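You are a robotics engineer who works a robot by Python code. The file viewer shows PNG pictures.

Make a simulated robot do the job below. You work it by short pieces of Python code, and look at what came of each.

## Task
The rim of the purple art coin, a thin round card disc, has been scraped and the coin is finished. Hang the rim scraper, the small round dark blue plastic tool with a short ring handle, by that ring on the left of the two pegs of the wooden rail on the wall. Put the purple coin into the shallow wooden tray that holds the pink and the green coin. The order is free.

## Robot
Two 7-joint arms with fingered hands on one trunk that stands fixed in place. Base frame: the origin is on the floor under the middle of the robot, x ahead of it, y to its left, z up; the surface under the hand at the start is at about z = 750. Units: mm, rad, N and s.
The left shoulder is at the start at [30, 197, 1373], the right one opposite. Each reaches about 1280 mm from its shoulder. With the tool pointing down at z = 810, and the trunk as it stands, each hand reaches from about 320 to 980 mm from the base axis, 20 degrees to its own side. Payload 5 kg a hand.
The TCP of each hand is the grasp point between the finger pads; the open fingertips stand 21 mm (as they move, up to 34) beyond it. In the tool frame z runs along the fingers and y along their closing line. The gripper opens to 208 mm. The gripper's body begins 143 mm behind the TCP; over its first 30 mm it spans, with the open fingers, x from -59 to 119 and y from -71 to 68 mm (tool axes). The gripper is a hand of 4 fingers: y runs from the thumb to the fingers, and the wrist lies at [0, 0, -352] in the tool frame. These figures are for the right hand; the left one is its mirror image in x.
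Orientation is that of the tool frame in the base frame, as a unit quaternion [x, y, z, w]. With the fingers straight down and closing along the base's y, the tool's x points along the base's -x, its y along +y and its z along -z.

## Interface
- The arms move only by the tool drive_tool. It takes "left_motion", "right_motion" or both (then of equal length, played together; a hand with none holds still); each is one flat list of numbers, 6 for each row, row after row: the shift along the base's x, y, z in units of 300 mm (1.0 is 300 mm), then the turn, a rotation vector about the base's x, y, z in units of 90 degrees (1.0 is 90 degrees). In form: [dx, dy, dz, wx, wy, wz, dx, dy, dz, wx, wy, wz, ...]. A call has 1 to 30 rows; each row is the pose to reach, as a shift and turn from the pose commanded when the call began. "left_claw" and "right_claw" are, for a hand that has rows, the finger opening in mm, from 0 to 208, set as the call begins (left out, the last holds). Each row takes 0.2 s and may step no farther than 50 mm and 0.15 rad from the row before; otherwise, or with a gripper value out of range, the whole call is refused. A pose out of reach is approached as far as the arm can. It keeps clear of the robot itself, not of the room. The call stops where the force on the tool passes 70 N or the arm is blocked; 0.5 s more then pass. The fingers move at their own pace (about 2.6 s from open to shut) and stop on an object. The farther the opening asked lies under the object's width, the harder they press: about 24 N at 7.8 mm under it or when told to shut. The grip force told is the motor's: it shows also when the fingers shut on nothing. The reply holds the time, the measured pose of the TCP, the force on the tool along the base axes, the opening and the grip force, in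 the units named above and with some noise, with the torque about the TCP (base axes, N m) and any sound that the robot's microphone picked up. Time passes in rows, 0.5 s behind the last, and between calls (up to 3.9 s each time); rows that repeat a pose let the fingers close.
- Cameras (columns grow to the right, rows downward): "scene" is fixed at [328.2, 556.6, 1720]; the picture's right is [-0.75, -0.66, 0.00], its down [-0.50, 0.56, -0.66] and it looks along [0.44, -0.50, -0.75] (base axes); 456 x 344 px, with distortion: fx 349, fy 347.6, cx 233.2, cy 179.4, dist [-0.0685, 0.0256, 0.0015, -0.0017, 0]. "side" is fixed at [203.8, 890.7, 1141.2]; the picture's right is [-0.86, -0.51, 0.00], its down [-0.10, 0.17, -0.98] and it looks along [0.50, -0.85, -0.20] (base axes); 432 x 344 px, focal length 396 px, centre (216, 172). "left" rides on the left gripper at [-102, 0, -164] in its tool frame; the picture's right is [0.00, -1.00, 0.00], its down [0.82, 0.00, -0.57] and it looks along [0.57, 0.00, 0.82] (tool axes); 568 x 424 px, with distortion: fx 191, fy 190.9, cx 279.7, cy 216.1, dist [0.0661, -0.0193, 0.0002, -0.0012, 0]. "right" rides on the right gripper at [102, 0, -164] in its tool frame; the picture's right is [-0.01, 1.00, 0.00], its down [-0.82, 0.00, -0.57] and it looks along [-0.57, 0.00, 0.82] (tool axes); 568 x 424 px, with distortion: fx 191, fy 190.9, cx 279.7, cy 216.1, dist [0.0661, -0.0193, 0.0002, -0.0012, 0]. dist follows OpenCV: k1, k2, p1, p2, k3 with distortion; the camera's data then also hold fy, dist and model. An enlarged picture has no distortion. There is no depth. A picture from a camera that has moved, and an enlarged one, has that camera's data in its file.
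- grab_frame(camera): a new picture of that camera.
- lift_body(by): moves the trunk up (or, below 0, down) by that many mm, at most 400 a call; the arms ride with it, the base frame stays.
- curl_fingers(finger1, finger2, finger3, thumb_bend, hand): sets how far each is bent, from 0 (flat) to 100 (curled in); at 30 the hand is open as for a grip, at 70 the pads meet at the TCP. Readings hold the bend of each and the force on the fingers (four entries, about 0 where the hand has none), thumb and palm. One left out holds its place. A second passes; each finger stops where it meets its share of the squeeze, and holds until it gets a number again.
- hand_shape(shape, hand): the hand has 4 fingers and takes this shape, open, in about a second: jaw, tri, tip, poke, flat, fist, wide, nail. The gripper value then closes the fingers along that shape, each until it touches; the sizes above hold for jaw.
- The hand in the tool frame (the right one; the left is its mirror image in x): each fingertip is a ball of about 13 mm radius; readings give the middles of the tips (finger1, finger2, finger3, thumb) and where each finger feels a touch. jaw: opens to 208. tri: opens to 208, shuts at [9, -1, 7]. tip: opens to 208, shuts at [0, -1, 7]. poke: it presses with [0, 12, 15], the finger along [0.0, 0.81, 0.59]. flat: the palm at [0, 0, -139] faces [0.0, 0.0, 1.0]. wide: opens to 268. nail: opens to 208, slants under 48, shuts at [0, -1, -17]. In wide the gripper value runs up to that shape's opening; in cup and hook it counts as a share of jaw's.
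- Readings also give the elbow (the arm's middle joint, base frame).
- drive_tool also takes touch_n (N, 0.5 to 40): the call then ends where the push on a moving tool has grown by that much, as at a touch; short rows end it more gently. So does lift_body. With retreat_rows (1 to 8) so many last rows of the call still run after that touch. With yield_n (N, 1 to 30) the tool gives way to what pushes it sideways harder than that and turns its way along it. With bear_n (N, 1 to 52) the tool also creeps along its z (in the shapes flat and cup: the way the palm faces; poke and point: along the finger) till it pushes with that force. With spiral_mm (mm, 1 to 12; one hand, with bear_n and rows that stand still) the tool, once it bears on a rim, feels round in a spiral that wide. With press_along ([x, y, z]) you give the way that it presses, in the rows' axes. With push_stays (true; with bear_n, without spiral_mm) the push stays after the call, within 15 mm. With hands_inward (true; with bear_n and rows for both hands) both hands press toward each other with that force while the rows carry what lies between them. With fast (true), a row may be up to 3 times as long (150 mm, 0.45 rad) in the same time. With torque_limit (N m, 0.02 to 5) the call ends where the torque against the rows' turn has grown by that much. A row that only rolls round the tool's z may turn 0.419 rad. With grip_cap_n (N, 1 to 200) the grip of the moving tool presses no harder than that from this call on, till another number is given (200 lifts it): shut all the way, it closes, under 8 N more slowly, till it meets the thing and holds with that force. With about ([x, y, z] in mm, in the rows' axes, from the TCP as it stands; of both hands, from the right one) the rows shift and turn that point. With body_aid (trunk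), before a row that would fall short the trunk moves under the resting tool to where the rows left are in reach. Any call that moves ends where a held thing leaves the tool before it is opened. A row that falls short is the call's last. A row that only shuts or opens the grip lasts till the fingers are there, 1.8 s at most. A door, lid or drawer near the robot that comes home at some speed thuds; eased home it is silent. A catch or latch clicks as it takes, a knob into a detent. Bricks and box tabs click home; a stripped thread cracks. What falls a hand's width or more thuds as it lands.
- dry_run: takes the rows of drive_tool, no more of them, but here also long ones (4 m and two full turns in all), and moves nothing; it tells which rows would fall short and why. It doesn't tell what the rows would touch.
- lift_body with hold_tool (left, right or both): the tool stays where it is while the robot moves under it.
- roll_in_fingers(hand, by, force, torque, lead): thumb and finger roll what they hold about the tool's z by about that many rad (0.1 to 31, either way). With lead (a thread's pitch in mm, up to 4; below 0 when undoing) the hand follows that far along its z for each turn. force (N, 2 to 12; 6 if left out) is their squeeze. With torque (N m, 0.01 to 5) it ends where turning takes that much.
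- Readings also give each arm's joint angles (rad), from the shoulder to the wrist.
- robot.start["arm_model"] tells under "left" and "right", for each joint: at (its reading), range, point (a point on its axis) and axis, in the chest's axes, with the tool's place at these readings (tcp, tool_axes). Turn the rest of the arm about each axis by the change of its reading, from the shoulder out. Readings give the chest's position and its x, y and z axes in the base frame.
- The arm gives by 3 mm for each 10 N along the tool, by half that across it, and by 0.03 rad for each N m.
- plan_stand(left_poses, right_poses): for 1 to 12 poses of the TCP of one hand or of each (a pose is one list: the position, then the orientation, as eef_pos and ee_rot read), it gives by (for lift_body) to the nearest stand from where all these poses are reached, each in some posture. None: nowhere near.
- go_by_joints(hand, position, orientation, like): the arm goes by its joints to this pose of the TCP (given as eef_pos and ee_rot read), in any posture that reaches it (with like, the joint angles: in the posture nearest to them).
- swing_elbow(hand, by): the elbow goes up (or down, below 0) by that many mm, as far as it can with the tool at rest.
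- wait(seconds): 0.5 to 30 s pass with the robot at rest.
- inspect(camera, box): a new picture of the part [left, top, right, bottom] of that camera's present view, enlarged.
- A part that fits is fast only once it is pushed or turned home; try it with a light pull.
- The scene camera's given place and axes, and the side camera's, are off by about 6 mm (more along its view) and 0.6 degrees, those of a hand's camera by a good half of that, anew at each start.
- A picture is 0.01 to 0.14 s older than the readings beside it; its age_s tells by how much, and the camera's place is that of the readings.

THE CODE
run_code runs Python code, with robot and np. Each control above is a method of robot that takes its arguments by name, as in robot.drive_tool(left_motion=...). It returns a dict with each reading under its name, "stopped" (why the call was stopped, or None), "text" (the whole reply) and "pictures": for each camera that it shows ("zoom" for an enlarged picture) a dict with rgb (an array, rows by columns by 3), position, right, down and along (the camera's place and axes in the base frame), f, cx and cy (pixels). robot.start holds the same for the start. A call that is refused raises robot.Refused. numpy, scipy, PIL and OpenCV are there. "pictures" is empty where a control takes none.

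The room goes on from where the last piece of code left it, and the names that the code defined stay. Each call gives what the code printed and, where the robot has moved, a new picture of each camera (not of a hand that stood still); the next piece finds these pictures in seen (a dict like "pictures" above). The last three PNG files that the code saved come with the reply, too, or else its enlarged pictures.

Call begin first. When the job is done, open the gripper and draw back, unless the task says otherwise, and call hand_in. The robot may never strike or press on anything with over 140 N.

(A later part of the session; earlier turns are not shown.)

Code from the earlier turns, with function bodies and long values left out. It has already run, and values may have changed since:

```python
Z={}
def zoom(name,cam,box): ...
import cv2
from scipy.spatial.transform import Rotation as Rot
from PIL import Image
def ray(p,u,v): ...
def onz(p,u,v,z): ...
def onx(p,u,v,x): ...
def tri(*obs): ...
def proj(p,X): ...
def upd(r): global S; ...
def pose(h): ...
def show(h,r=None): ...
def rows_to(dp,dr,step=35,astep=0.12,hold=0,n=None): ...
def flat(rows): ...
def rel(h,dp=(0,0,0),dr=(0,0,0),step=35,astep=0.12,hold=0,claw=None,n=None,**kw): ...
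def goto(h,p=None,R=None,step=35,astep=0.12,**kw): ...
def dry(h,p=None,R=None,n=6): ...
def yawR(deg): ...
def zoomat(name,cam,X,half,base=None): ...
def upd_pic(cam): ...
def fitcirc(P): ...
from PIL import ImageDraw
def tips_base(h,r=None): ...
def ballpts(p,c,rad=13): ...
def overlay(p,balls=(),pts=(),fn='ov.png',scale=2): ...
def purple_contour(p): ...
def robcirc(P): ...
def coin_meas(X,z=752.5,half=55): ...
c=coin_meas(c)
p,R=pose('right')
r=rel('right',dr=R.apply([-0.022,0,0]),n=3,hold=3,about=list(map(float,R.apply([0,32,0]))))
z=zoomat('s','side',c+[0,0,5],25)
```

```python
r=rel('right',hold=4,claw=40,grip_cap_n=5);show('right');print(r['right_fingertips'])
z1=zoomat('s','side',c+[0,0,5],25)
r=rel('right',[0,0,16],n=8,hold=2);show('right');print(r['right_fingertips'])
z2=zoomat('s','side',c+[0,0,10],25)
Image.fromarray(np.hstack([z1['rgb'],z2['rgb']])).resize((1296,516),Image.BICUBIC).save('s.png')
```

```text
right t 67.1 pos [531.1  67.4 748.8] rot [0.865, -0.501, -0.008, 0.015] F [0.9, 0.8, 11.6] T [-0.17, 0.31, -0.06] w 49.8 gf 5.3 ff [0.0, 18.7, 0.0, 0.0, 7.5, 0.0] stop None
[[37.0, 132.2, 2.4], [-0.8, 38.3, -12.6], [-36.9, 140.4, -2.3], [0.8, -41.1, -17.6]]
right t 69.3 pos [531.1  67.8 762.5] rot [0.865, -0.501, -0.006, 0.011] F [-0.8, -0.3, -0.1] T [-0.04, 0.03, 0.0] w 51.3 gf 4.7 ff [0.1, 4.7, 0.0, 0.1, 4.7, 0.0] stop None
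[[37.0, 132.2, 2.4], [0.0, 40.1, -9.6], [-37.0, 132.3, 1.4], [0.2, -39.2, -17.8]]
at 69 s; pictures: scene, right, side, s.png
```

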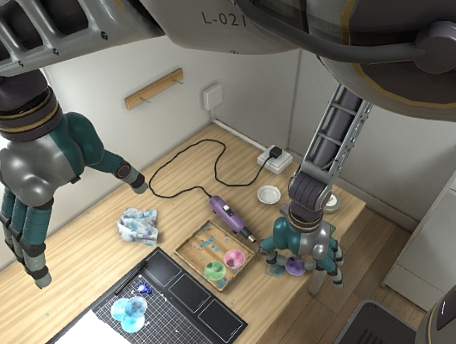

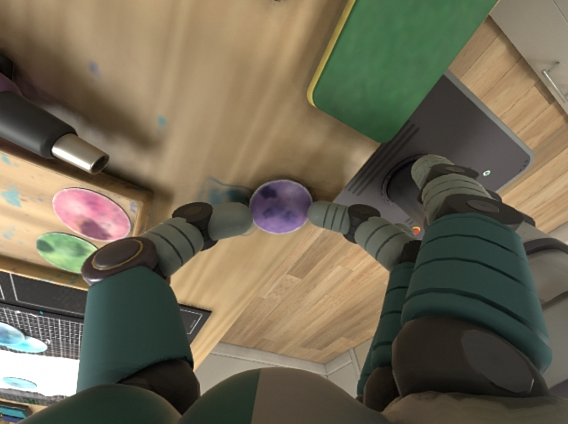

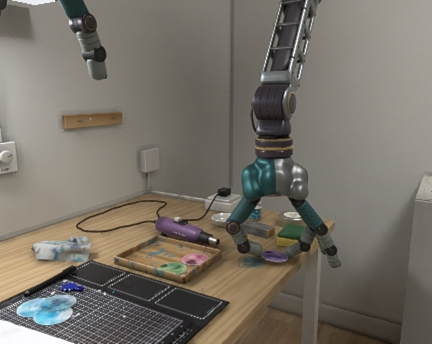

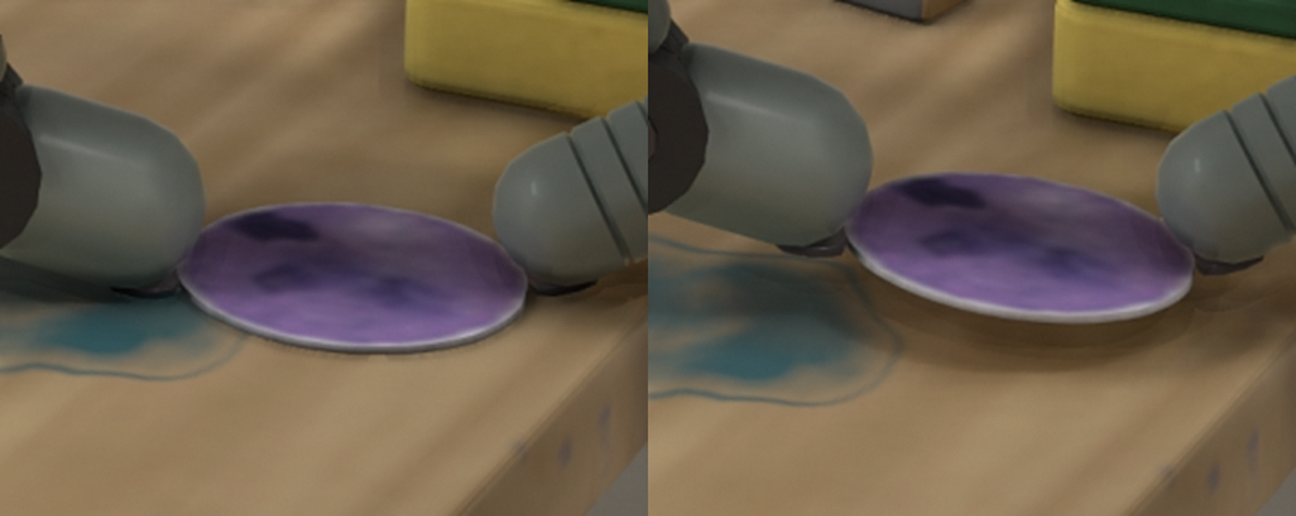

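```python
r=rel('right',[0,0,52],step=8);show('right')
dry('right',[765,185,815],yawR(40))
r=goto('right',[765,185,815],yawR(40),step=14,astep=0.08,hold=1);show('right');print(r['right_fingertips'],r['right_joint angles'])
dry('right',[765,185,815],yawR(-90))
```

```text
right t 71.1 pos [530.7  66.9 813.8] rot [0.865, -0.501, -0.006, 0.011] F [-1.0, -0.3, -0.5] T [-0.03, 0.01, 0.0] w 51.3 gf 5.2 ff [0.0, 4.5, 0.1, 0.1, 4.7, 0.0] stop None
every row is in reach
right fingertips at the last pose, as now bent (base frame): [[653.0, 264.0, 812.0], [740.0, 217.0, 824.0], [709.0, 311.0, 812.0], [791.0, 157.0, 833.0]]
right t 75.3 pos [766.3 185.5 814.1] rot [-0.342, 0.94, -0.004, -0.002] F [0.5, -0.1, -0.7] T [0.02, -0.04, 0.01] w 51.3 gf 4.7 ff [0.0, 4.5, 0.1, 0.0, 4.5, 0.0] stop None
[[37.0, 132.2, 2.4], [0.0, 40.1, -9.6], [-37.0, 132.3, 1.4], [0.2, -39.2, -17.8]] [-0.243, 1.494, 0.276, 1.004, -0.806, 0.932, -1.407]
every row is in reach
right fingertips at the last pose, as now bent (base frame): [[896.0, 223.0, 813.0], [804.0, 186.0, 825.0], [896.0, 149.0, 814.0], [725.0, 186.0, 833.0]]
at 75 s; pictures: scene, right, side
```

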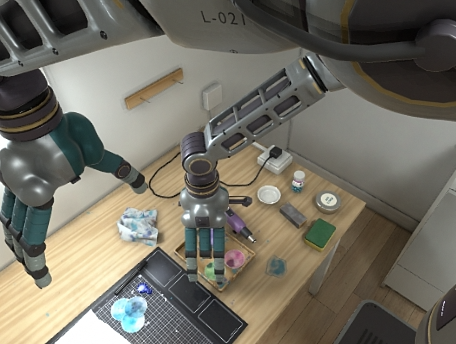

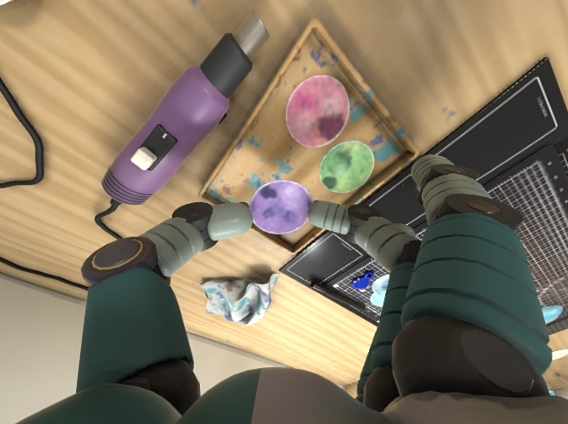

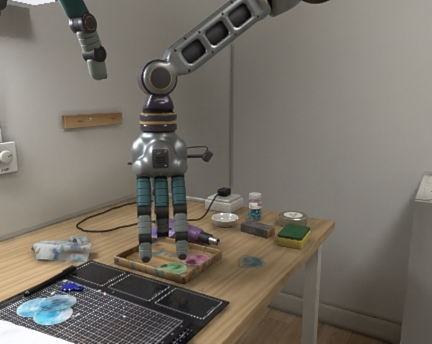

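```python
print('cloth',onz(seen['right'],240,298,770),onz(seen['right'],240,275,770))
Rp=yawR(-90)*Rot.from_rotvec([-np.radians(4.5),0,0])
print(Rp.apply([[0,132,15],[0,33,6],[0,-31,-3]]))
r=goto('right',[765,185,815],Rp,step=14,astep=0.1,hold=1);show('right');print(r['right_joint angles'])
r=goto('right',[763,185,790],Rp,step=8,hold=2);show('right')
print(tips_base('right'))
zoomat('s','side',[770,185,775],70)
zoomat('c','right',[765,185,770],130);
```

```text
cloth [991.13 275.36 770.  ] [936.32 239.12 770.  ]
[[132.77   0.    -4.6 ]
 [ 33.37   0.    -3.39]
 [-31.14  -0.     0.56]]
right t 80.5 pos [764.3 185.9 815.7] rot [0.707, 0.707, 0.026, 0.03] F [-0.5, 0.4, -0.7] T [0.01, -0.01, 0.02] w 51.3 gf 4.6 ff [0.0, 4.6, 0.0, 0.0, 4.5, 0.0] stop None
[-0.473, 1.435, -0.147, 1.134, -0.335, 0.679, 0.703]
right t 81.7 pos [761.5 185.  790.8] rot [0.705, 0.708, 0.028, 0.029] F [-0.3, 0.2, -0.6] T [0.0, 0.02, 0.03] w 51.3 gf 4.5 ff [0.0, 4.4, 0.0, 0.0, 4.5, 0.1] stop None
[[893.31 222.56 799.  ]
 [800.7  185.18 803.6 ]
 [893.64 148.57 800.12]
 [720.99 185.05 805.38]]
at 82 s; pictures: scene, right, side, 146_zoom.png, 148_zoom.png
```

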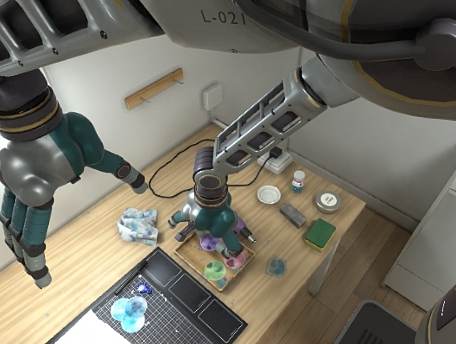

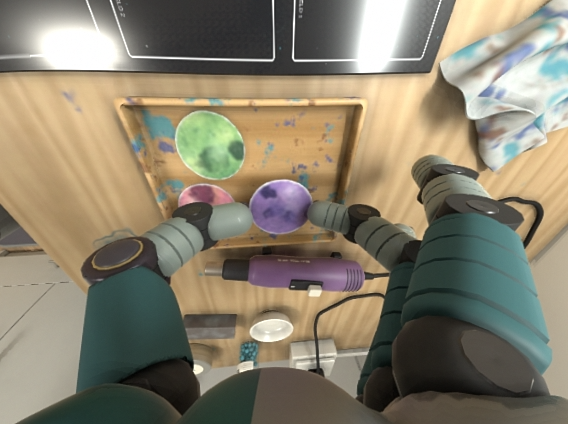

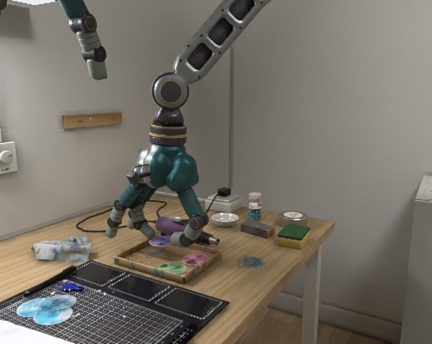

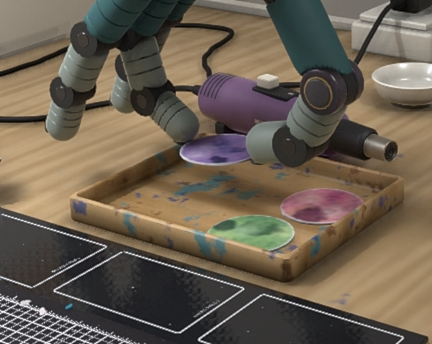

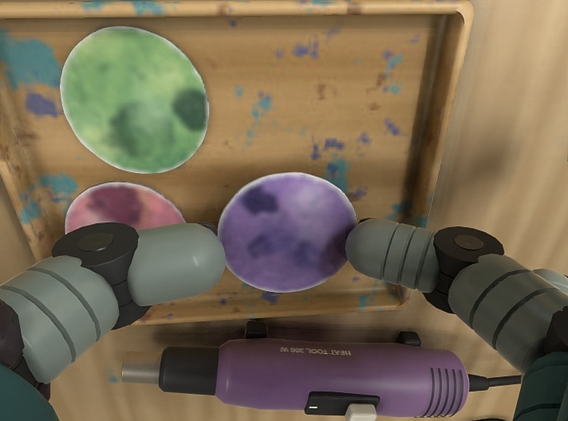

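```python
z=Z['c']
print('far rim inner',onz(z,450,100,772),onz(z,463,15,772),'green edge',onz(z,208,110,758),onz(z,62,90,758))
r=rel('right',[1,0,-28],n=20,touch_n=2);show('right');print(tips_base('right'))
zoomat('s','side',[760,185,765],45)
zoomat('c','right',[765,185,765],130);
```

```text
far rim inner [836.7 237.9 772. ] [834.4  270.26 772.  ] green edge [730.81 231.94 758.  ] [669.58 241.78 758.  ]
right t 86.4 pos [764.6 185.1 760.8] rot [0.705, 0.708, 0.028, 0.029] F [0.9, 0.2, -0.7] T [-0.02, -0.01, -0.02] w 51.3 gf 4.8 ff [0.0, 4.6, 0.0, 0.0, 4.5, 0.0] stop None
[[896.41 222.66 769.  ]
 [803.8  185.28 773.6 ]
 [896.74 148.67 770.12]
 [724.09 185.15 775.38]]
at 86 s; pictures: scene, right, side, 152_zoom.png, 154_zoom.png
```

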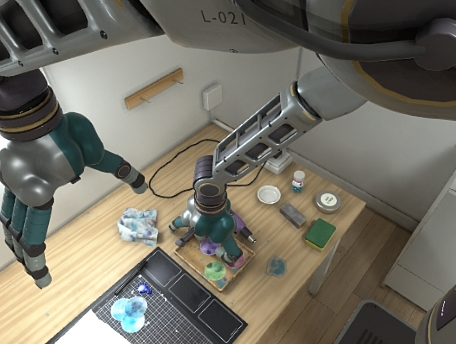

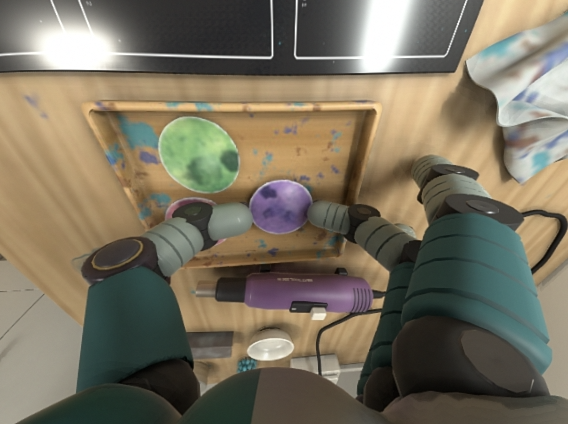

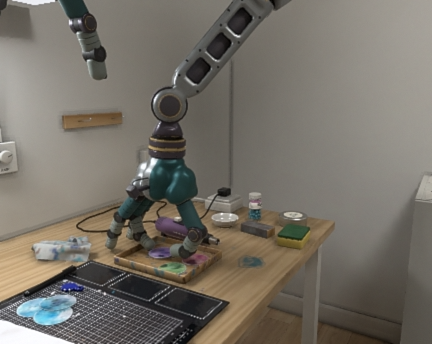

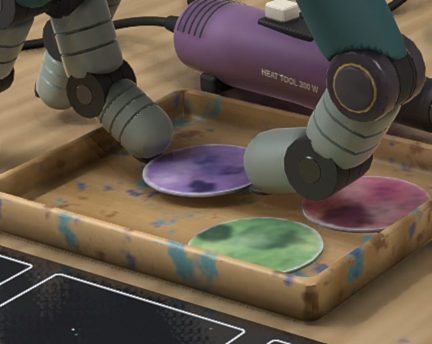

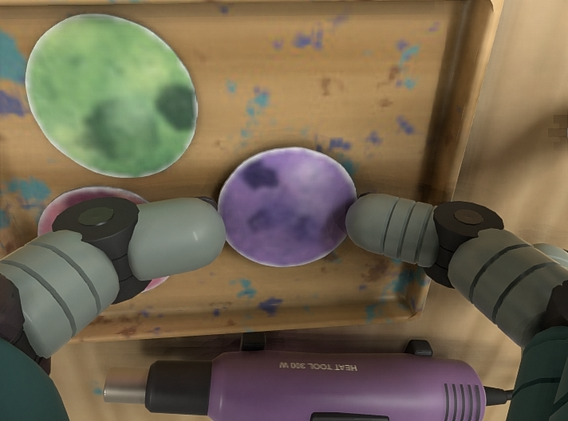

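```python
r=rel('right',[0,0,5],n=2,hold=5,claw=57);show('right');print(r['right_fingertips'])
zoomat('s','side',[760,185,765],45)
zoomat('c','right',[765,185,765],130);
```

```text
right t 88.2 pos [765.2 186.1 767. ] rot [0.705, 0.708, 0.029, 0.029] F [0.1, 0.8, 2.2] T [0.02, 0.09, 0.0] w 56.6 gf 0.0 ff [0.0, 0.0, 0.0, 0.1, 1.7, 0.1] stop None
[[37.4, 160.9, -16.2], [0.3, 41.0, -6.9], [-37.2, 160.9, -16.6], [-0.6, -43.3, -9.5]]
at 88 s; pictures: scene, right, side, 158_zoom.png, 160_zoom.png
```

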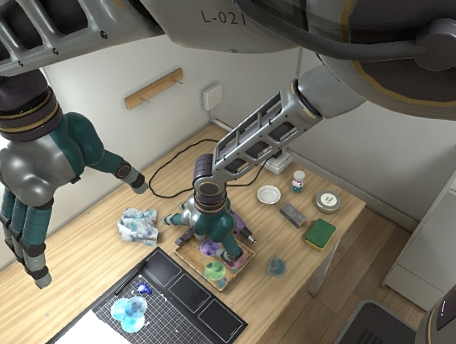

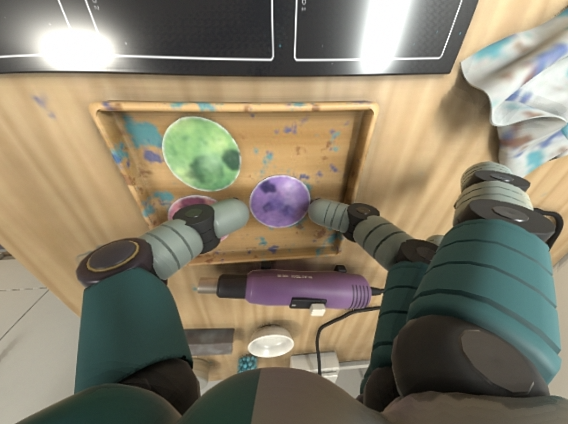

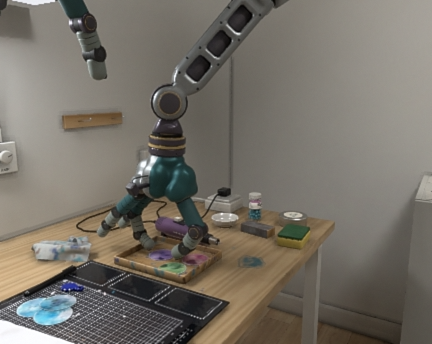

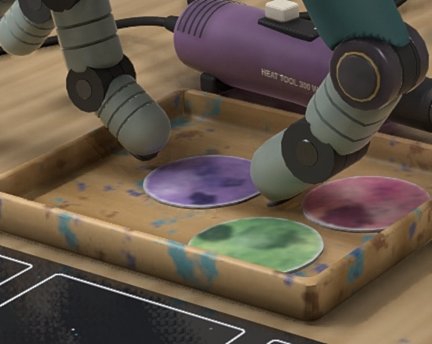

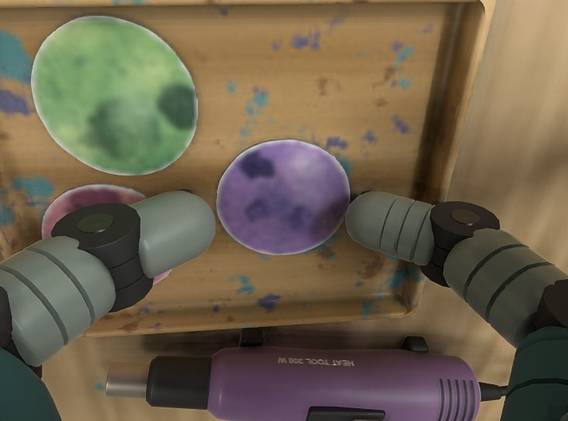

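```python
r=rel('right',[0,0,20],step=7);show('right')
r=rel('right',[0,0,130],step=30,grip_cap_n=200);show('right')
zoom('tray','side',[100,225,240,295])
r=goto('right',[760,-200,1080],yawR(0),hold=1);show('right');print(r['right_joint angles'])
r=upd(robot.hand_shape(shape='nail',hand='left'))
r=rel('left',claw=38,hold=12);print(r['left_fingertips'])
dry('left',[818,411,880],yawR(-10))
r=goto('left',[818,411,880],yawR(-10),hold=2);show('left');print(r['left_joint angles'],r['chest position'])
zoomat('sc1','left',[815,415,760],60);
```

```text
right t 89.3 pos [764.2 185.  785.6] rot [0.704, 0.709, 0.029, 0.029] F [-0.7, 0.1, 0.3] T [-0.04, 0.04, 0.0] w 56.7 gf 0.1 ff [0.0, 0.0, 0.0, 0.0, 0.0, 0.0] stop None
right t 90.8 pos [766.1 182.5 919.7] rot [0.704, 0.709, 0.031, 0.03] F [0.8, 0.2, -0.6] T [0.05, 0.06, 0.02] w 56.7 gf 0.1 ff [0.0, 0.0, 0.1, 0.0, 0.0, 0.0] stop None
tray {'position': array([ 203.8,  890.7, 1141.2]), 'right': array([-0.86, -0.51,  0.  ]), 'down': array([-0.1 ,  0.17, -0.98]), 'along': array([ 0.5 , -0.85, -0.2 ]), 'f': 1222.2, 'cx': 357.9, 'cy': -99.5, 'age_s': 0.029, 'rgb': (344, 432, 3)}
right t 94.3 pos [ 756.6 -198.  1076. ] rot [0.004, 1.0, -0.001, -0.001] F [0.4, -0.1, -0.9] T [-0.05, -0.03, -0.02] w 56.7 gf 0.1 ff [0.0, 0.0, 0.0, 0.0, 0.0, 0.0] stop None
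[0.131, 0.771, 0.237, 1.536, -0.644, 0.967, -1.114]
[[-37.3, 163.9, -20.1], [0.3, 32.2, -15.6], [37.0, 164.4, -20.6], [0.9, -34.7, -18.0]]
every row is in reach
left fingertips at the last pose, as now bent (base frame): [[881.0, 566.0, 900.0], [822.0, 443.0, 895.0], [808.0, 579.0, 900.0], [810.0, 378.0, 897.0]]
left t 104.6 pos [818.  409.8 879.4] rot [0.087, 0.996, 0.001, -0.001] F [0.4, 0.3, 0.4] T [0.0, 0.02, 0.03] w 38.8 gf 0.2 ff [0.1, 0.0, 0.0, 0.1, 0.0, 0.1] stop None
[0.225, 1.098, -0.157, 1.138, -0.265, 0.822, 1.281] [6.5, 0.5, 1370.4]
at 105 s; pictures: scene, right, left, side, 164_zoom.png, 171_zoom.png
```

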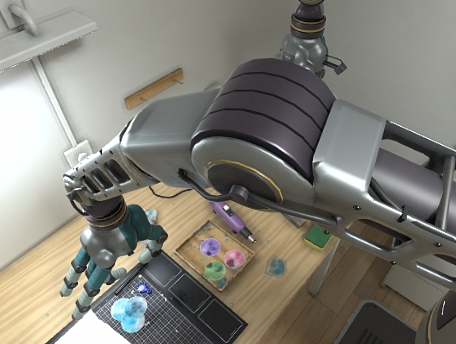

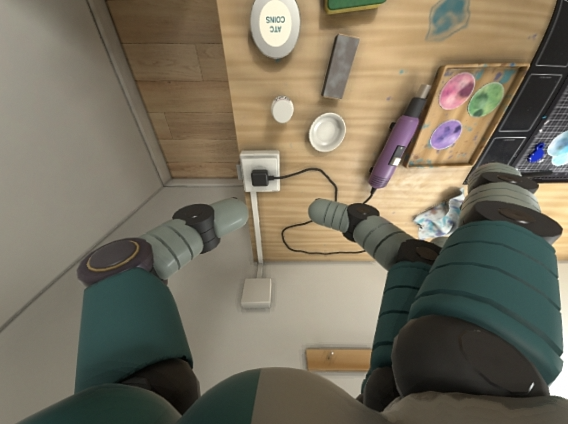

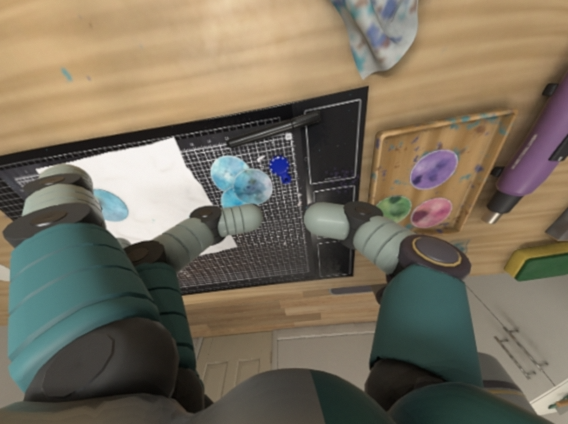

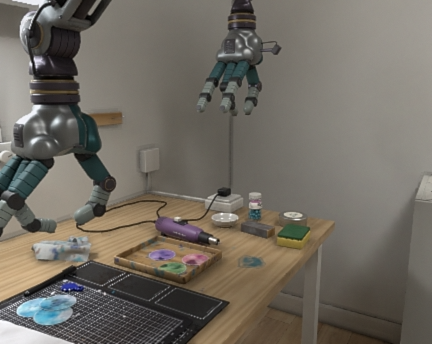

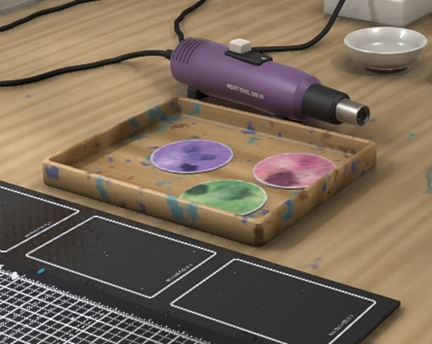

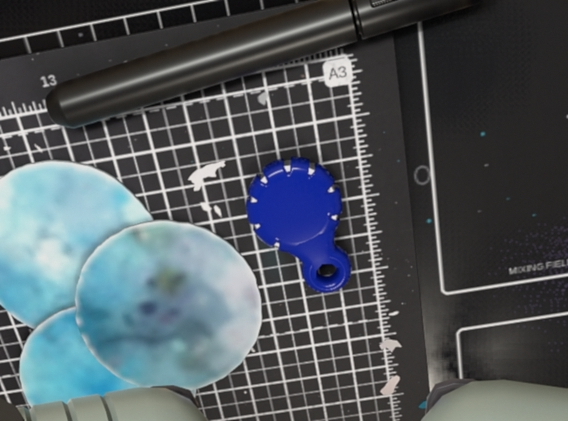

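```python
def rectify(p,x0,x1,y0,y1,z,s=6,fn='rect.png',draw=None):
    xs=np.arange(x1,x0,-1/s);ys=np.arange(y1,y0,-1/s)
    X,Y=np.meshgrid(xs,ys,indexing='ij')
    P=np.stack([X,Y,np.full_like(X,z)],-1)-p['position']
    a=P@p['along'];u=p['cx']+p['f']*(P@p['right'])/a;v=p['cy']+p['f']*(P@p['down'])/a
    im=cv2.remap(p['rgb'],u.astype(np.float32),v.astype(np.float32),cv2.INTER_CUBIC)
    im=Image.fromarray(im);d=ImageDraw.Draw(im)
    f=lambda x,y:((y1-y)*s,(x1-x)*s)
    for x in range(int(np.ceil(x0/10)*10),int(x1),10): d.text((0,f(x,y1)[1]-5),'-%d'%x,fill=(255,255,0))
    for y in range(int(np.ceil(y0/10)*10),int(y1),10): d.text((f(x1,y)[0]-1,0),'|%d'%y,fill=(255,255,0))
    if draw: draw(d,f)
    im.save(fn)
r=goto('left',[818,411,815],yawR(-10),hold=2);show('left')
zoomat('sc2','left',[815,415,760],75)
T=tips_base('left')
z=zoomat('k','left',(T[1]+T[3])/2,65)
overlay(z,[T[1],T[3]])
rectify(Z['sc2'],760,890,350,490,758)
```

```text
left t 106.3 pos [817.5 411.7 817.6] rot [0.086, 0.996, 0.0, -0.001] F [-0.2, -0.2, 0.4] T [-0.02, 0.0, 0.0] w 38.8 gf 0.1 ff [0.0, 0.0, 0.0, 0.0, 0.0, 0.0] stop None
at 106 s; pictures: scene, left, side, ov.png, rect.png
```

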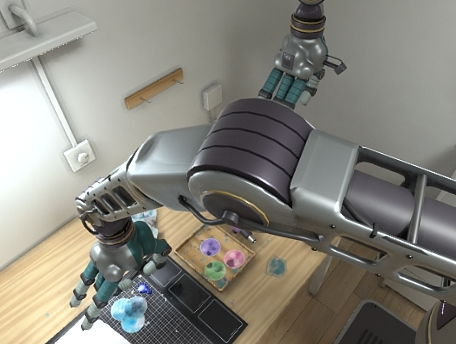

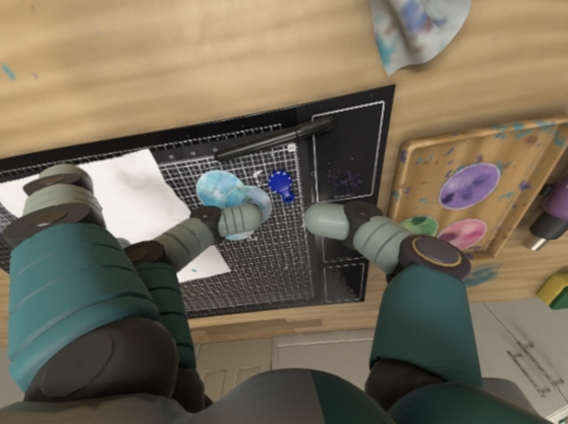

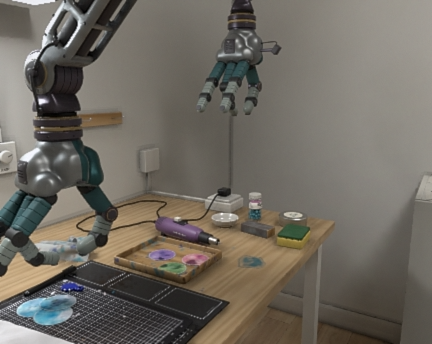

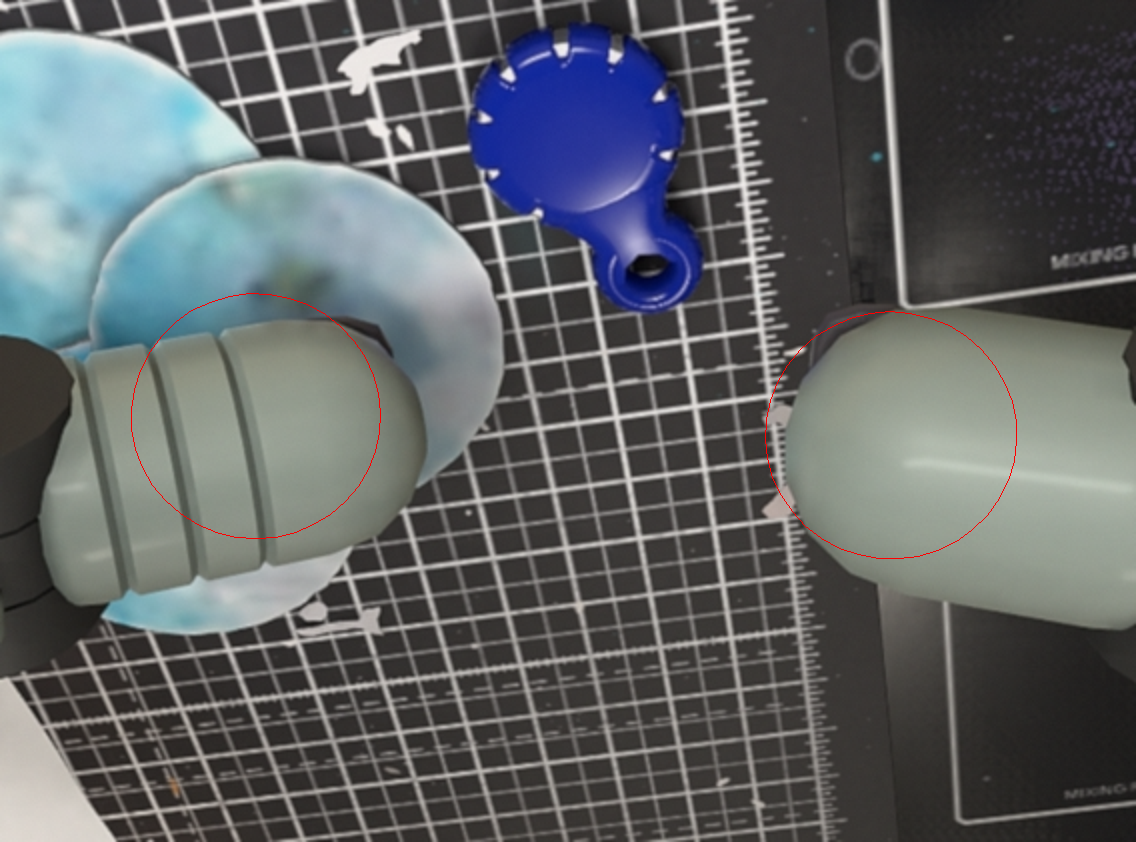

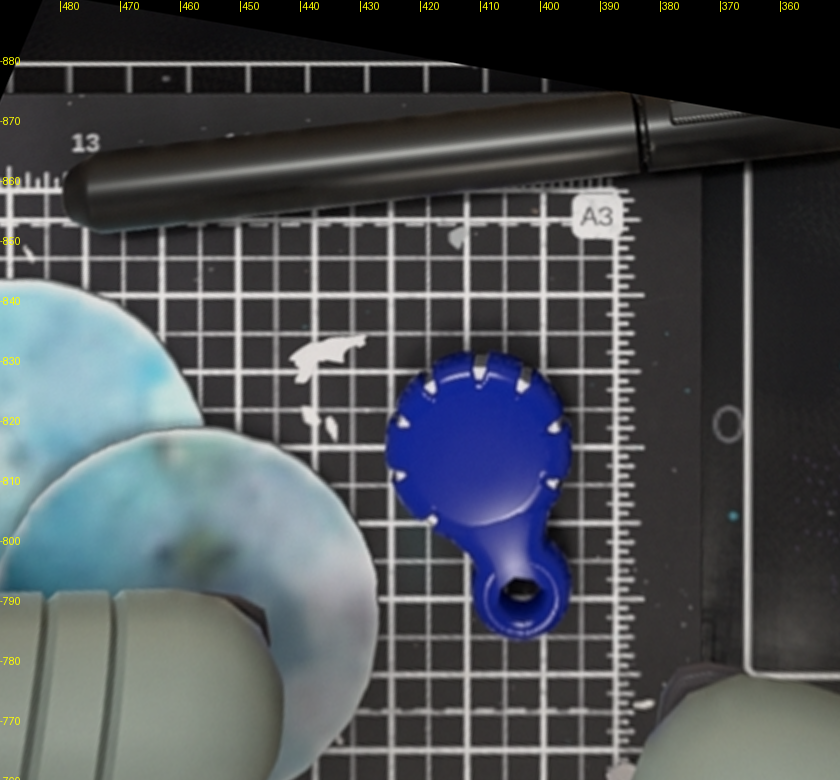

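```python
p=seen['left']
print('paper',[onz(p,*uv,754) for uv in [(149,148),(230,271),(90,160)]])
for cap,w in [(200,30),(200,0),(200,38),(12,30),(12,0),(12,38),(8,30),(8,0),(8,38),(5,30),(5,0),(200,38)]:
    r=rel('left',claw=w,hold=6,grip_cap_n=cap)
    print(cap,w,r['left_width'],r['left_finger_force'],r['left_fingertips'],r['left_bend'])
```

```text
paper [array([877.84, 548.35, 754.  ]), array([659.68, 526.31, 754.  ]), array([875.28, 620.46, 754.  ])]
200 30 30.2 0.1 [[-36.6, 155.3, -11.7], [-0.3, 27.2, -16.4], [37.0, 165.1, -19.0], [0.7, -29.8, -17.8]] [4.0, 70.0, 0.0, 55.0]
200 0 0.3 24.1 [[-37.0, 139.5, 0.3], [0.4, 8.0, -16.8], [37.0, 137.7, 0.7], [0.4, -14.6, -18.7]] [15.0, 76.0, 17.0, 85.0]
200 38 38.1 0.1 [[-36.7, 164.1, -20.1], [0.4, 32.1, -16.4], [36.8, 164.1, -20.3], [0.4, -35.2, -19.4]] [0.0, 68.0, 0.0, 52.0]
12 30 29.4 0.1 [[-36.8, 158.7, -14.8], [0.5, 28.0, -15.2], [36.8, 164.1, -20.3], [-0.1, -31.1, -17.7]] [2.0, 70.0, 0.0, 55.0]
12 0 0.0 11.7 [[-36.5, 140.1, -0.9], [0.4, 7.6, -15.5], [37.0, 126.2, 5.2], [0.0, -15.3, -18.8]] [15.0, 75.0, 25.0, 85.0]
12 38 35.6 0.1 [[-36.9, 163.8, -20.1], [0.4, 32.0, -15.8], [36.3, 163.1, -20.2], [-0.2, -35.4, -17.5]] [0.0, 68.0, 0.0, 52.0]
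8 30 29.9 0.0 [[-36.9, 163.8, -20.1], [0.1, 27.9, -15.5], [36.9, 159.7, -15.8], [-0.4, -30.5, -18.1]] [0.0, 70.0, 1.0, 55.0]
8 0 0.3 8.1 [[-37.1, 127.3, 4.7], [0.4, 9.2, -15.5], [36.4, 138.1, 0.4], [0.6, -14.8, -18.4]] [24.0, 75.0, 15.0, 85.0]
8 38 37.9 0.0 [[-36.9, 164.3, -19.2], [0.7, 32.3, -15.8], [37.4, 160.7, -17.4], [0.1, -34.2, -17.3]] [0.0, 68.0, 1.0, 53.0]
5 30 29.9 0.0 [[-36.7, 163.6, -19.0], [-0.1, 27.4, -16.0], [36.9, 163.6, -20.2], [-0.9, -31.4, -18.6]] [0.0, 70.0, 0.0, 54.0]
5 0 0.0 4.9 [[-36.7, 132.0, 1.6], [0.2, 8.5, -15.9], [36.8, 132.8, 1.6], [-0.2, -15.2, -17.4]] [21.0, 75.0, 20.0, 85.0]
200 38 35.5 0.0 [[-37.2, 163.7, -19.4], [0.9, 32.8, -15.5], [37.8, 164.5, -18.3], [0.6, -34.3, -18.8]] [0.0, 68.0, 0.0, 52.0]
at 138 s; pictures: scene, left, side
```

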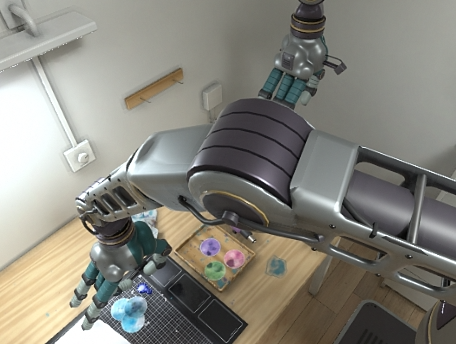

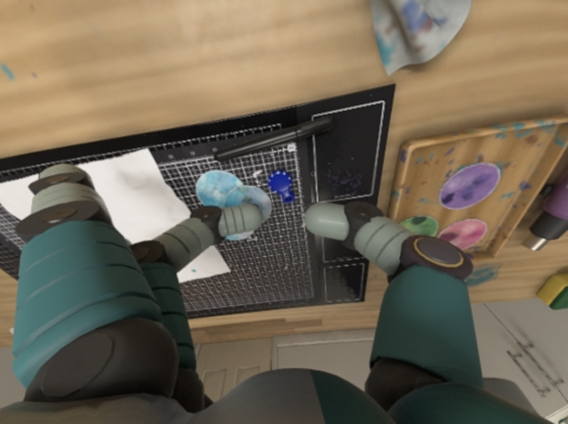

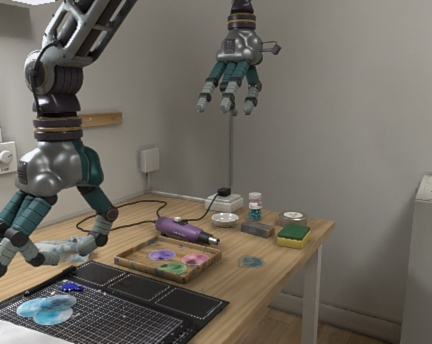

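```python
def corr_left(p,r=None):
    q=dict(p)
    # camera correction from the fingertip check: half as shift, half as turn
    Rm=np.array([p['right'],p['down'],p['along']]).T
    q['position']=np.array(p['position'])-1.8*Rm[:,0]-1.25*Rm[:,1]
    dR=Rot.from_rotvec([1.25/185,-1.8/185,0]).as_matrix()
    Rn=Rm@dR
    q['right'],q['down'],q['along']=Rn[:,0],Rn[:,1],Rn[:,2]
    return q
def blue_contour(p):
    im=p['rgb'].astype(float)
    m=((im[...,2]>im[...,0]*1.6+15)&(im[...,2]>im[...,1]*1.6+10)).astype(np.uint8)
    m=cv2.morphologyEx(m,cv2.MORPH_CLOSE,np.ones((9,9)))
    cs,_=cv2.findContours(m,cv2.RETR_EXTERNAL,cv2.CHAIN_APPROX_NONE)
    return max(cs,key=cv2.contourArea)[:,0]
def scr_meas(X,z=758,half=50):
    zz=corr_left(zoomat('sc','left',X,half))
    c,rad,e=robcirc(np.array([onz(zz,u,v,z) for u,v in blue_contour(zz)[::2]]))
    p,R=pose('left');c=np.r_[c,z]
    print('scraper',c,rad,e,'in tool',R.inv().apply(c-p))
    return c
r=goto('left',[820,413.5,790],yawR(-15),hold=3,step=10);show('left')
cs=scr_meas([820,413,758])
r=goto('left',cs+[0,0,12]+yawR(-15).apply([0,0.7,0]),yawR(-15),hold=3,step=7);show('left');print(r['left_fingertips'])
cs=scr_meas(cs,half=75)
zoomat('s','side',cs+[0,0,10],55)
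zoomat('s','scene',cs+[0,0,10],40);
```

```text
left t 138.9 pos [819.2 414.8 788.8] rot [0.132, 0.991, 0.001, 0.002] F [-0.6, -0.9, -0.7] T [-0.02, 0.0, 0.03] w 35.5 gf 0.1 ff [0.0, 0.0, 0.0, 0.0, 0.0, 0.0] stop None
scraper [817.95 414.65 758.  ] 15.644300187996325 0.23922568347699602 in tool [ 1.28 -0.55 30.79]
left t 140.2 pos [817.3 413.8 769.6] rot [0.132, 0.991, 0.001, -0.001] F [-0.2, 0.0, -0.5] T [-0.03, 0.01, -0.03] w 35.5 gf 0.2 ff [0.1, 0.0, 0.0, 0.0, 0.1, 0.0] stop None
[[-37.2, 163.7, -19.4], [0.9, 32.8, -15.5], [36.9, 163.5, -20.0], [0.6, -34.3, -18.8]]
scraper [816.56 414.13 758.  ] 15.3673829878166 0.21633308142255817 in tool [ 0.78  0.1  11.6 ]
at 140 s; pictures: scene, left, side, 197_zoom.png, 199_zoom.png, 201_zoom.png
```

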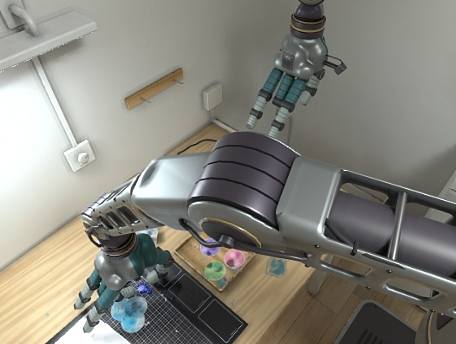

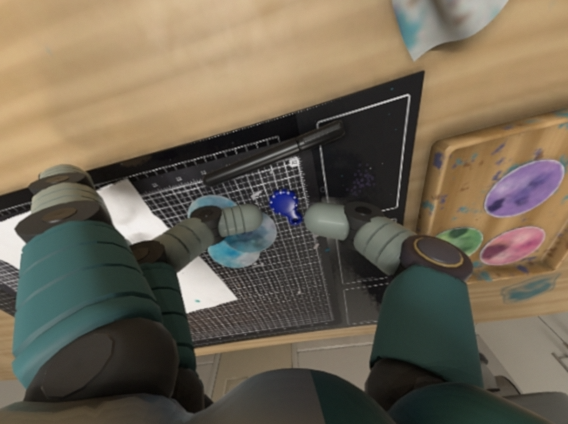

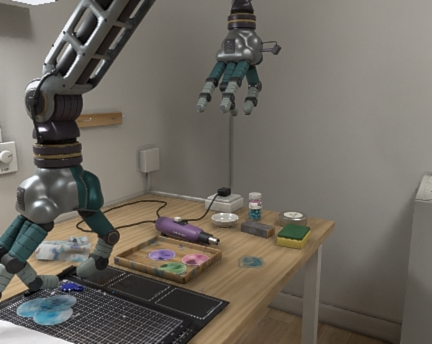

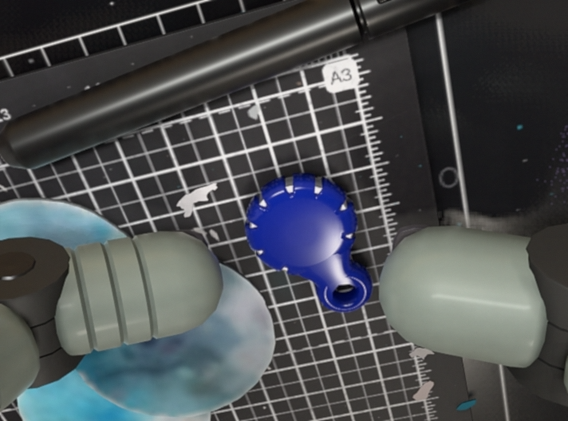

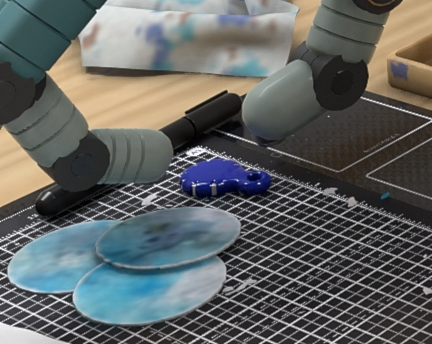

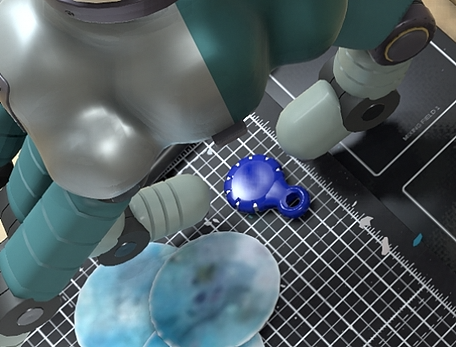

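```python
r=rel('left',[0,0,-22],n=20,touch_n=2.5);show('left');print(r['left_fingertips'])
cs=scr_meas(cs,half=75)
zoomat('s','side',cs+[0,0,10],55)
zoomat('s','scene',cs+[0,0,10],40);
```

```text
left t 143.9 pos [820.  415.8 754. ] rot [0.132, 0.991, 0.001, 0.0] F [0.0, 0.4, 1.7] T [0.04, -0.02, -0.01] w 37.8 gf 0.0 ff [0.1, 1.7, 0.0, 0.0, 0.0, 0.1] stop stopped in row 16 (left hand): the force on the tool changed by as much as was asked; the commanded pose now lies on the row's line, as far along as the tool got
[[-37.2, 163.7, -19.4], [0.0, 31.3, -16.2], [36.9, 163.5, -20.0], [0.6, -34.3, -18.8]]
scraper [819.94 414.01 758.  ] 14.974794536049624 0.2042778970779236 in tool [-0.41 -1.73 -4.  ]
at 144 s; pictures: scene, left, side, 205_zoom.png, 207_zoom.png, 209_zoom.png
```

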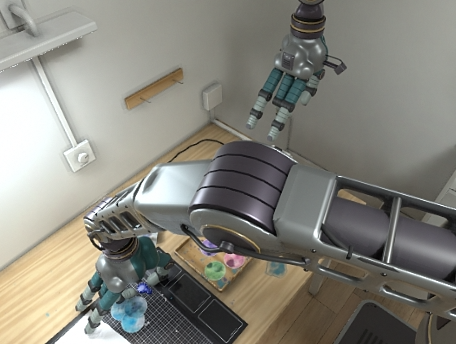

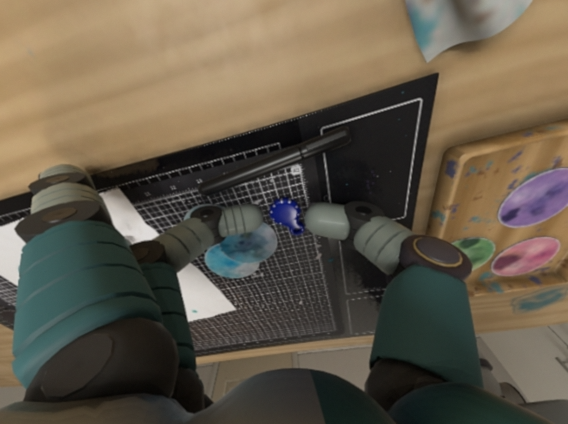

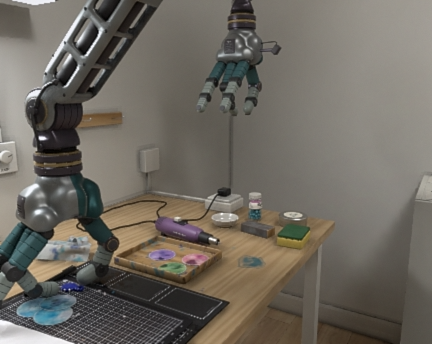

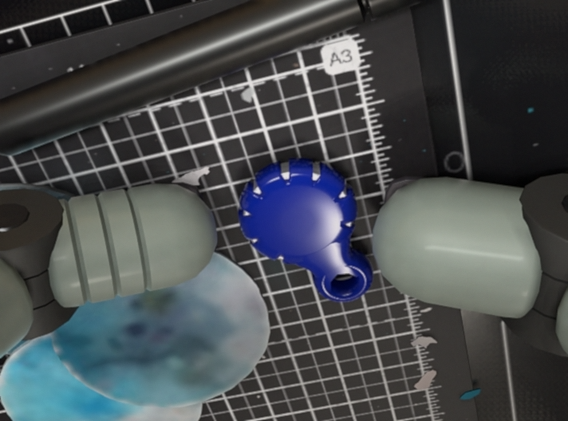

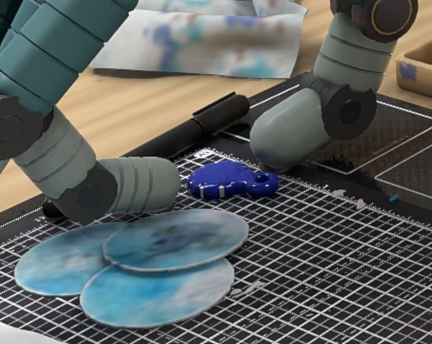

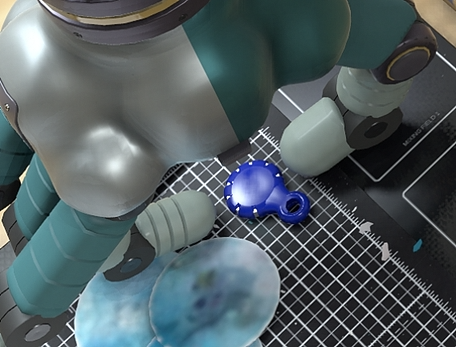

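```python
r=rel('left',hold=4,bear_n=3);show('left')
r=rel('left',hold=7,claw=0,grip_cap_n=5,bear_n=3);show('left');print(r['left_fingertips'])
zoomat('sc','left',cs,60)
zoomat('s','side',cs+[0,0,10],40)
zoomat('s','scene',cs+[0,0,10],40);
```

```text
left t 145.2 pos [820.1 415.8 754.5] rot [0.132, 0.991, 0.001, 0.0] F [0.1, -0.1, 2.6] T [0.06, -0.05, -0.01] w 37.4 gf 0.1 ff [0.0, 2.8, 0.0, 0.0, 0.0, 0.1] stop None
left t 148.4 pos [820.  418.3 763.2] rot [0.132, 0.991, 0.015, 0.002] F [0.5, 2.2, 6.0] T [1.06, -0.13, -0.05] w 21.7 gf 4.9 ff [2.1, 3.8, 0.2, 0.1, 3.7, 0.1] stop None
[[-37.0, 137.3, -0.1], [-0.3, 21.7, -15.7], [36.9, 142.2, -3.3], [0.1, -28.2, -18.7]]
at 149 s; pictures: scene, left, side, 214_zoom.png, 216_zoom.png, 218_zoom.png
```

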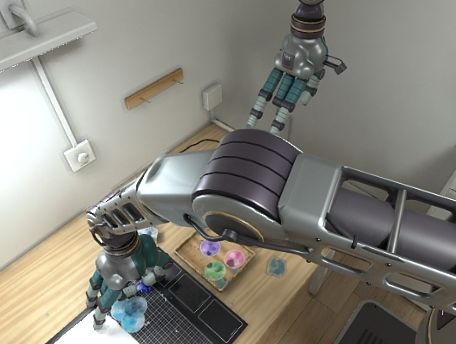

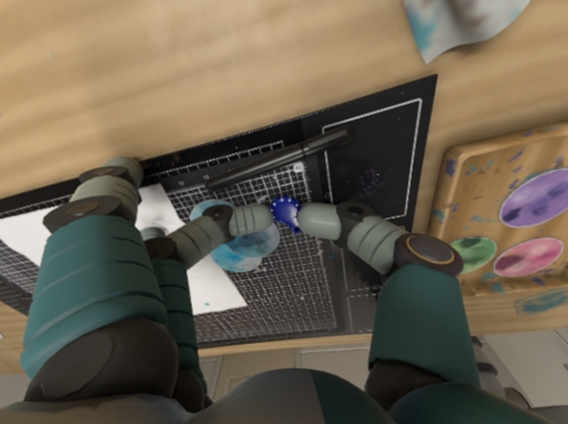

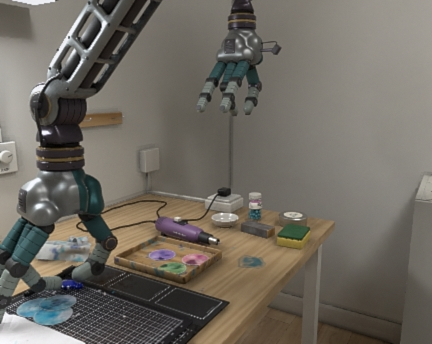

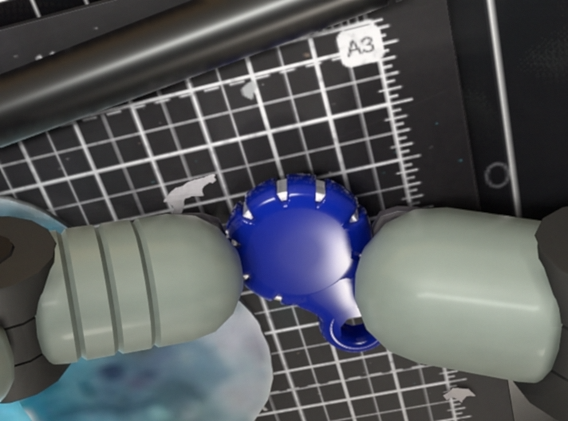

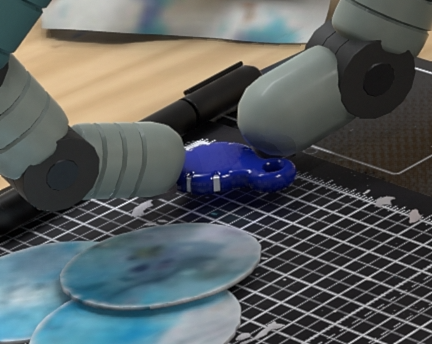

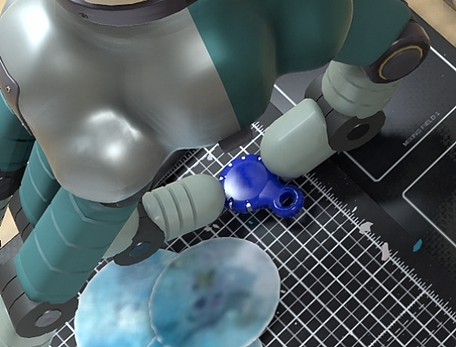

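```python
r=rel('left',[0,0,24],n=4,hold=1);show('left');print(r['left_fingertips'])
r=rel('left',[0,0,32],n=4,hold=2);show('left');print(r['left_fingertips'])
zoomat('sc','left',tips_base('left')[[1,3]].mean(0)-[0,0,8],50)
zoomat('s','side',tips_base('left')[[1,3]].mean(0)-[0,0,8],30)
zoom('pp','left',[0,110,280,320]);
```

```text
left t 150.1 pos [819.1 416.1 781.7] rot [0.131, 0.991, -0.004, -0.003] F [0.3, -0.7, 1.3] T [0.03, -0.02, -0.01] w 21.7 gf 4.9 ff [0.0, 3.8, 0.0, 0.2, 3.8, 0.0] stop None
[[-37.5, 132.2, 1.6], [-0.3, 21.7, -15.7], [36.9, 130.4, 1.4], [0.1, -28.2, -18.7]]
left t 151.6 pos [820.3 414.7 815.5] rot [0.131, 0.991, -0.003, -0.003] F [0.4, 0.3, 0.1] T [-0.02, 0.01, 0.03] w 21.7 gf 5.0 ff [0.1, 3.8, 0.1, 0.0, 3.8, 0.1] stop None
[[-37.5, 132.2, 1.6], [-0.3, 21.7, -15.7], [36.9, 130.4, 1.4], [0.1, -28.2, -18.7]]
pp {'position': array([918.1, 389.3, 977.5]), 'right': array([-0.26, -0.97,  0.01]), 'down': array([-0.79,  0.21,  0.58]), 'along': array([-0.56,  0.14, -0.82]), 'f': 389.5, 'cx': 553.5, 'cy': 212.7, 'age_s': 0.039, 'rgb': (421, 568, 3)}
at 152 s; pictures: scene, left, side, 223_zoom.png, 225_zoom.png, 226_zoom.png
```

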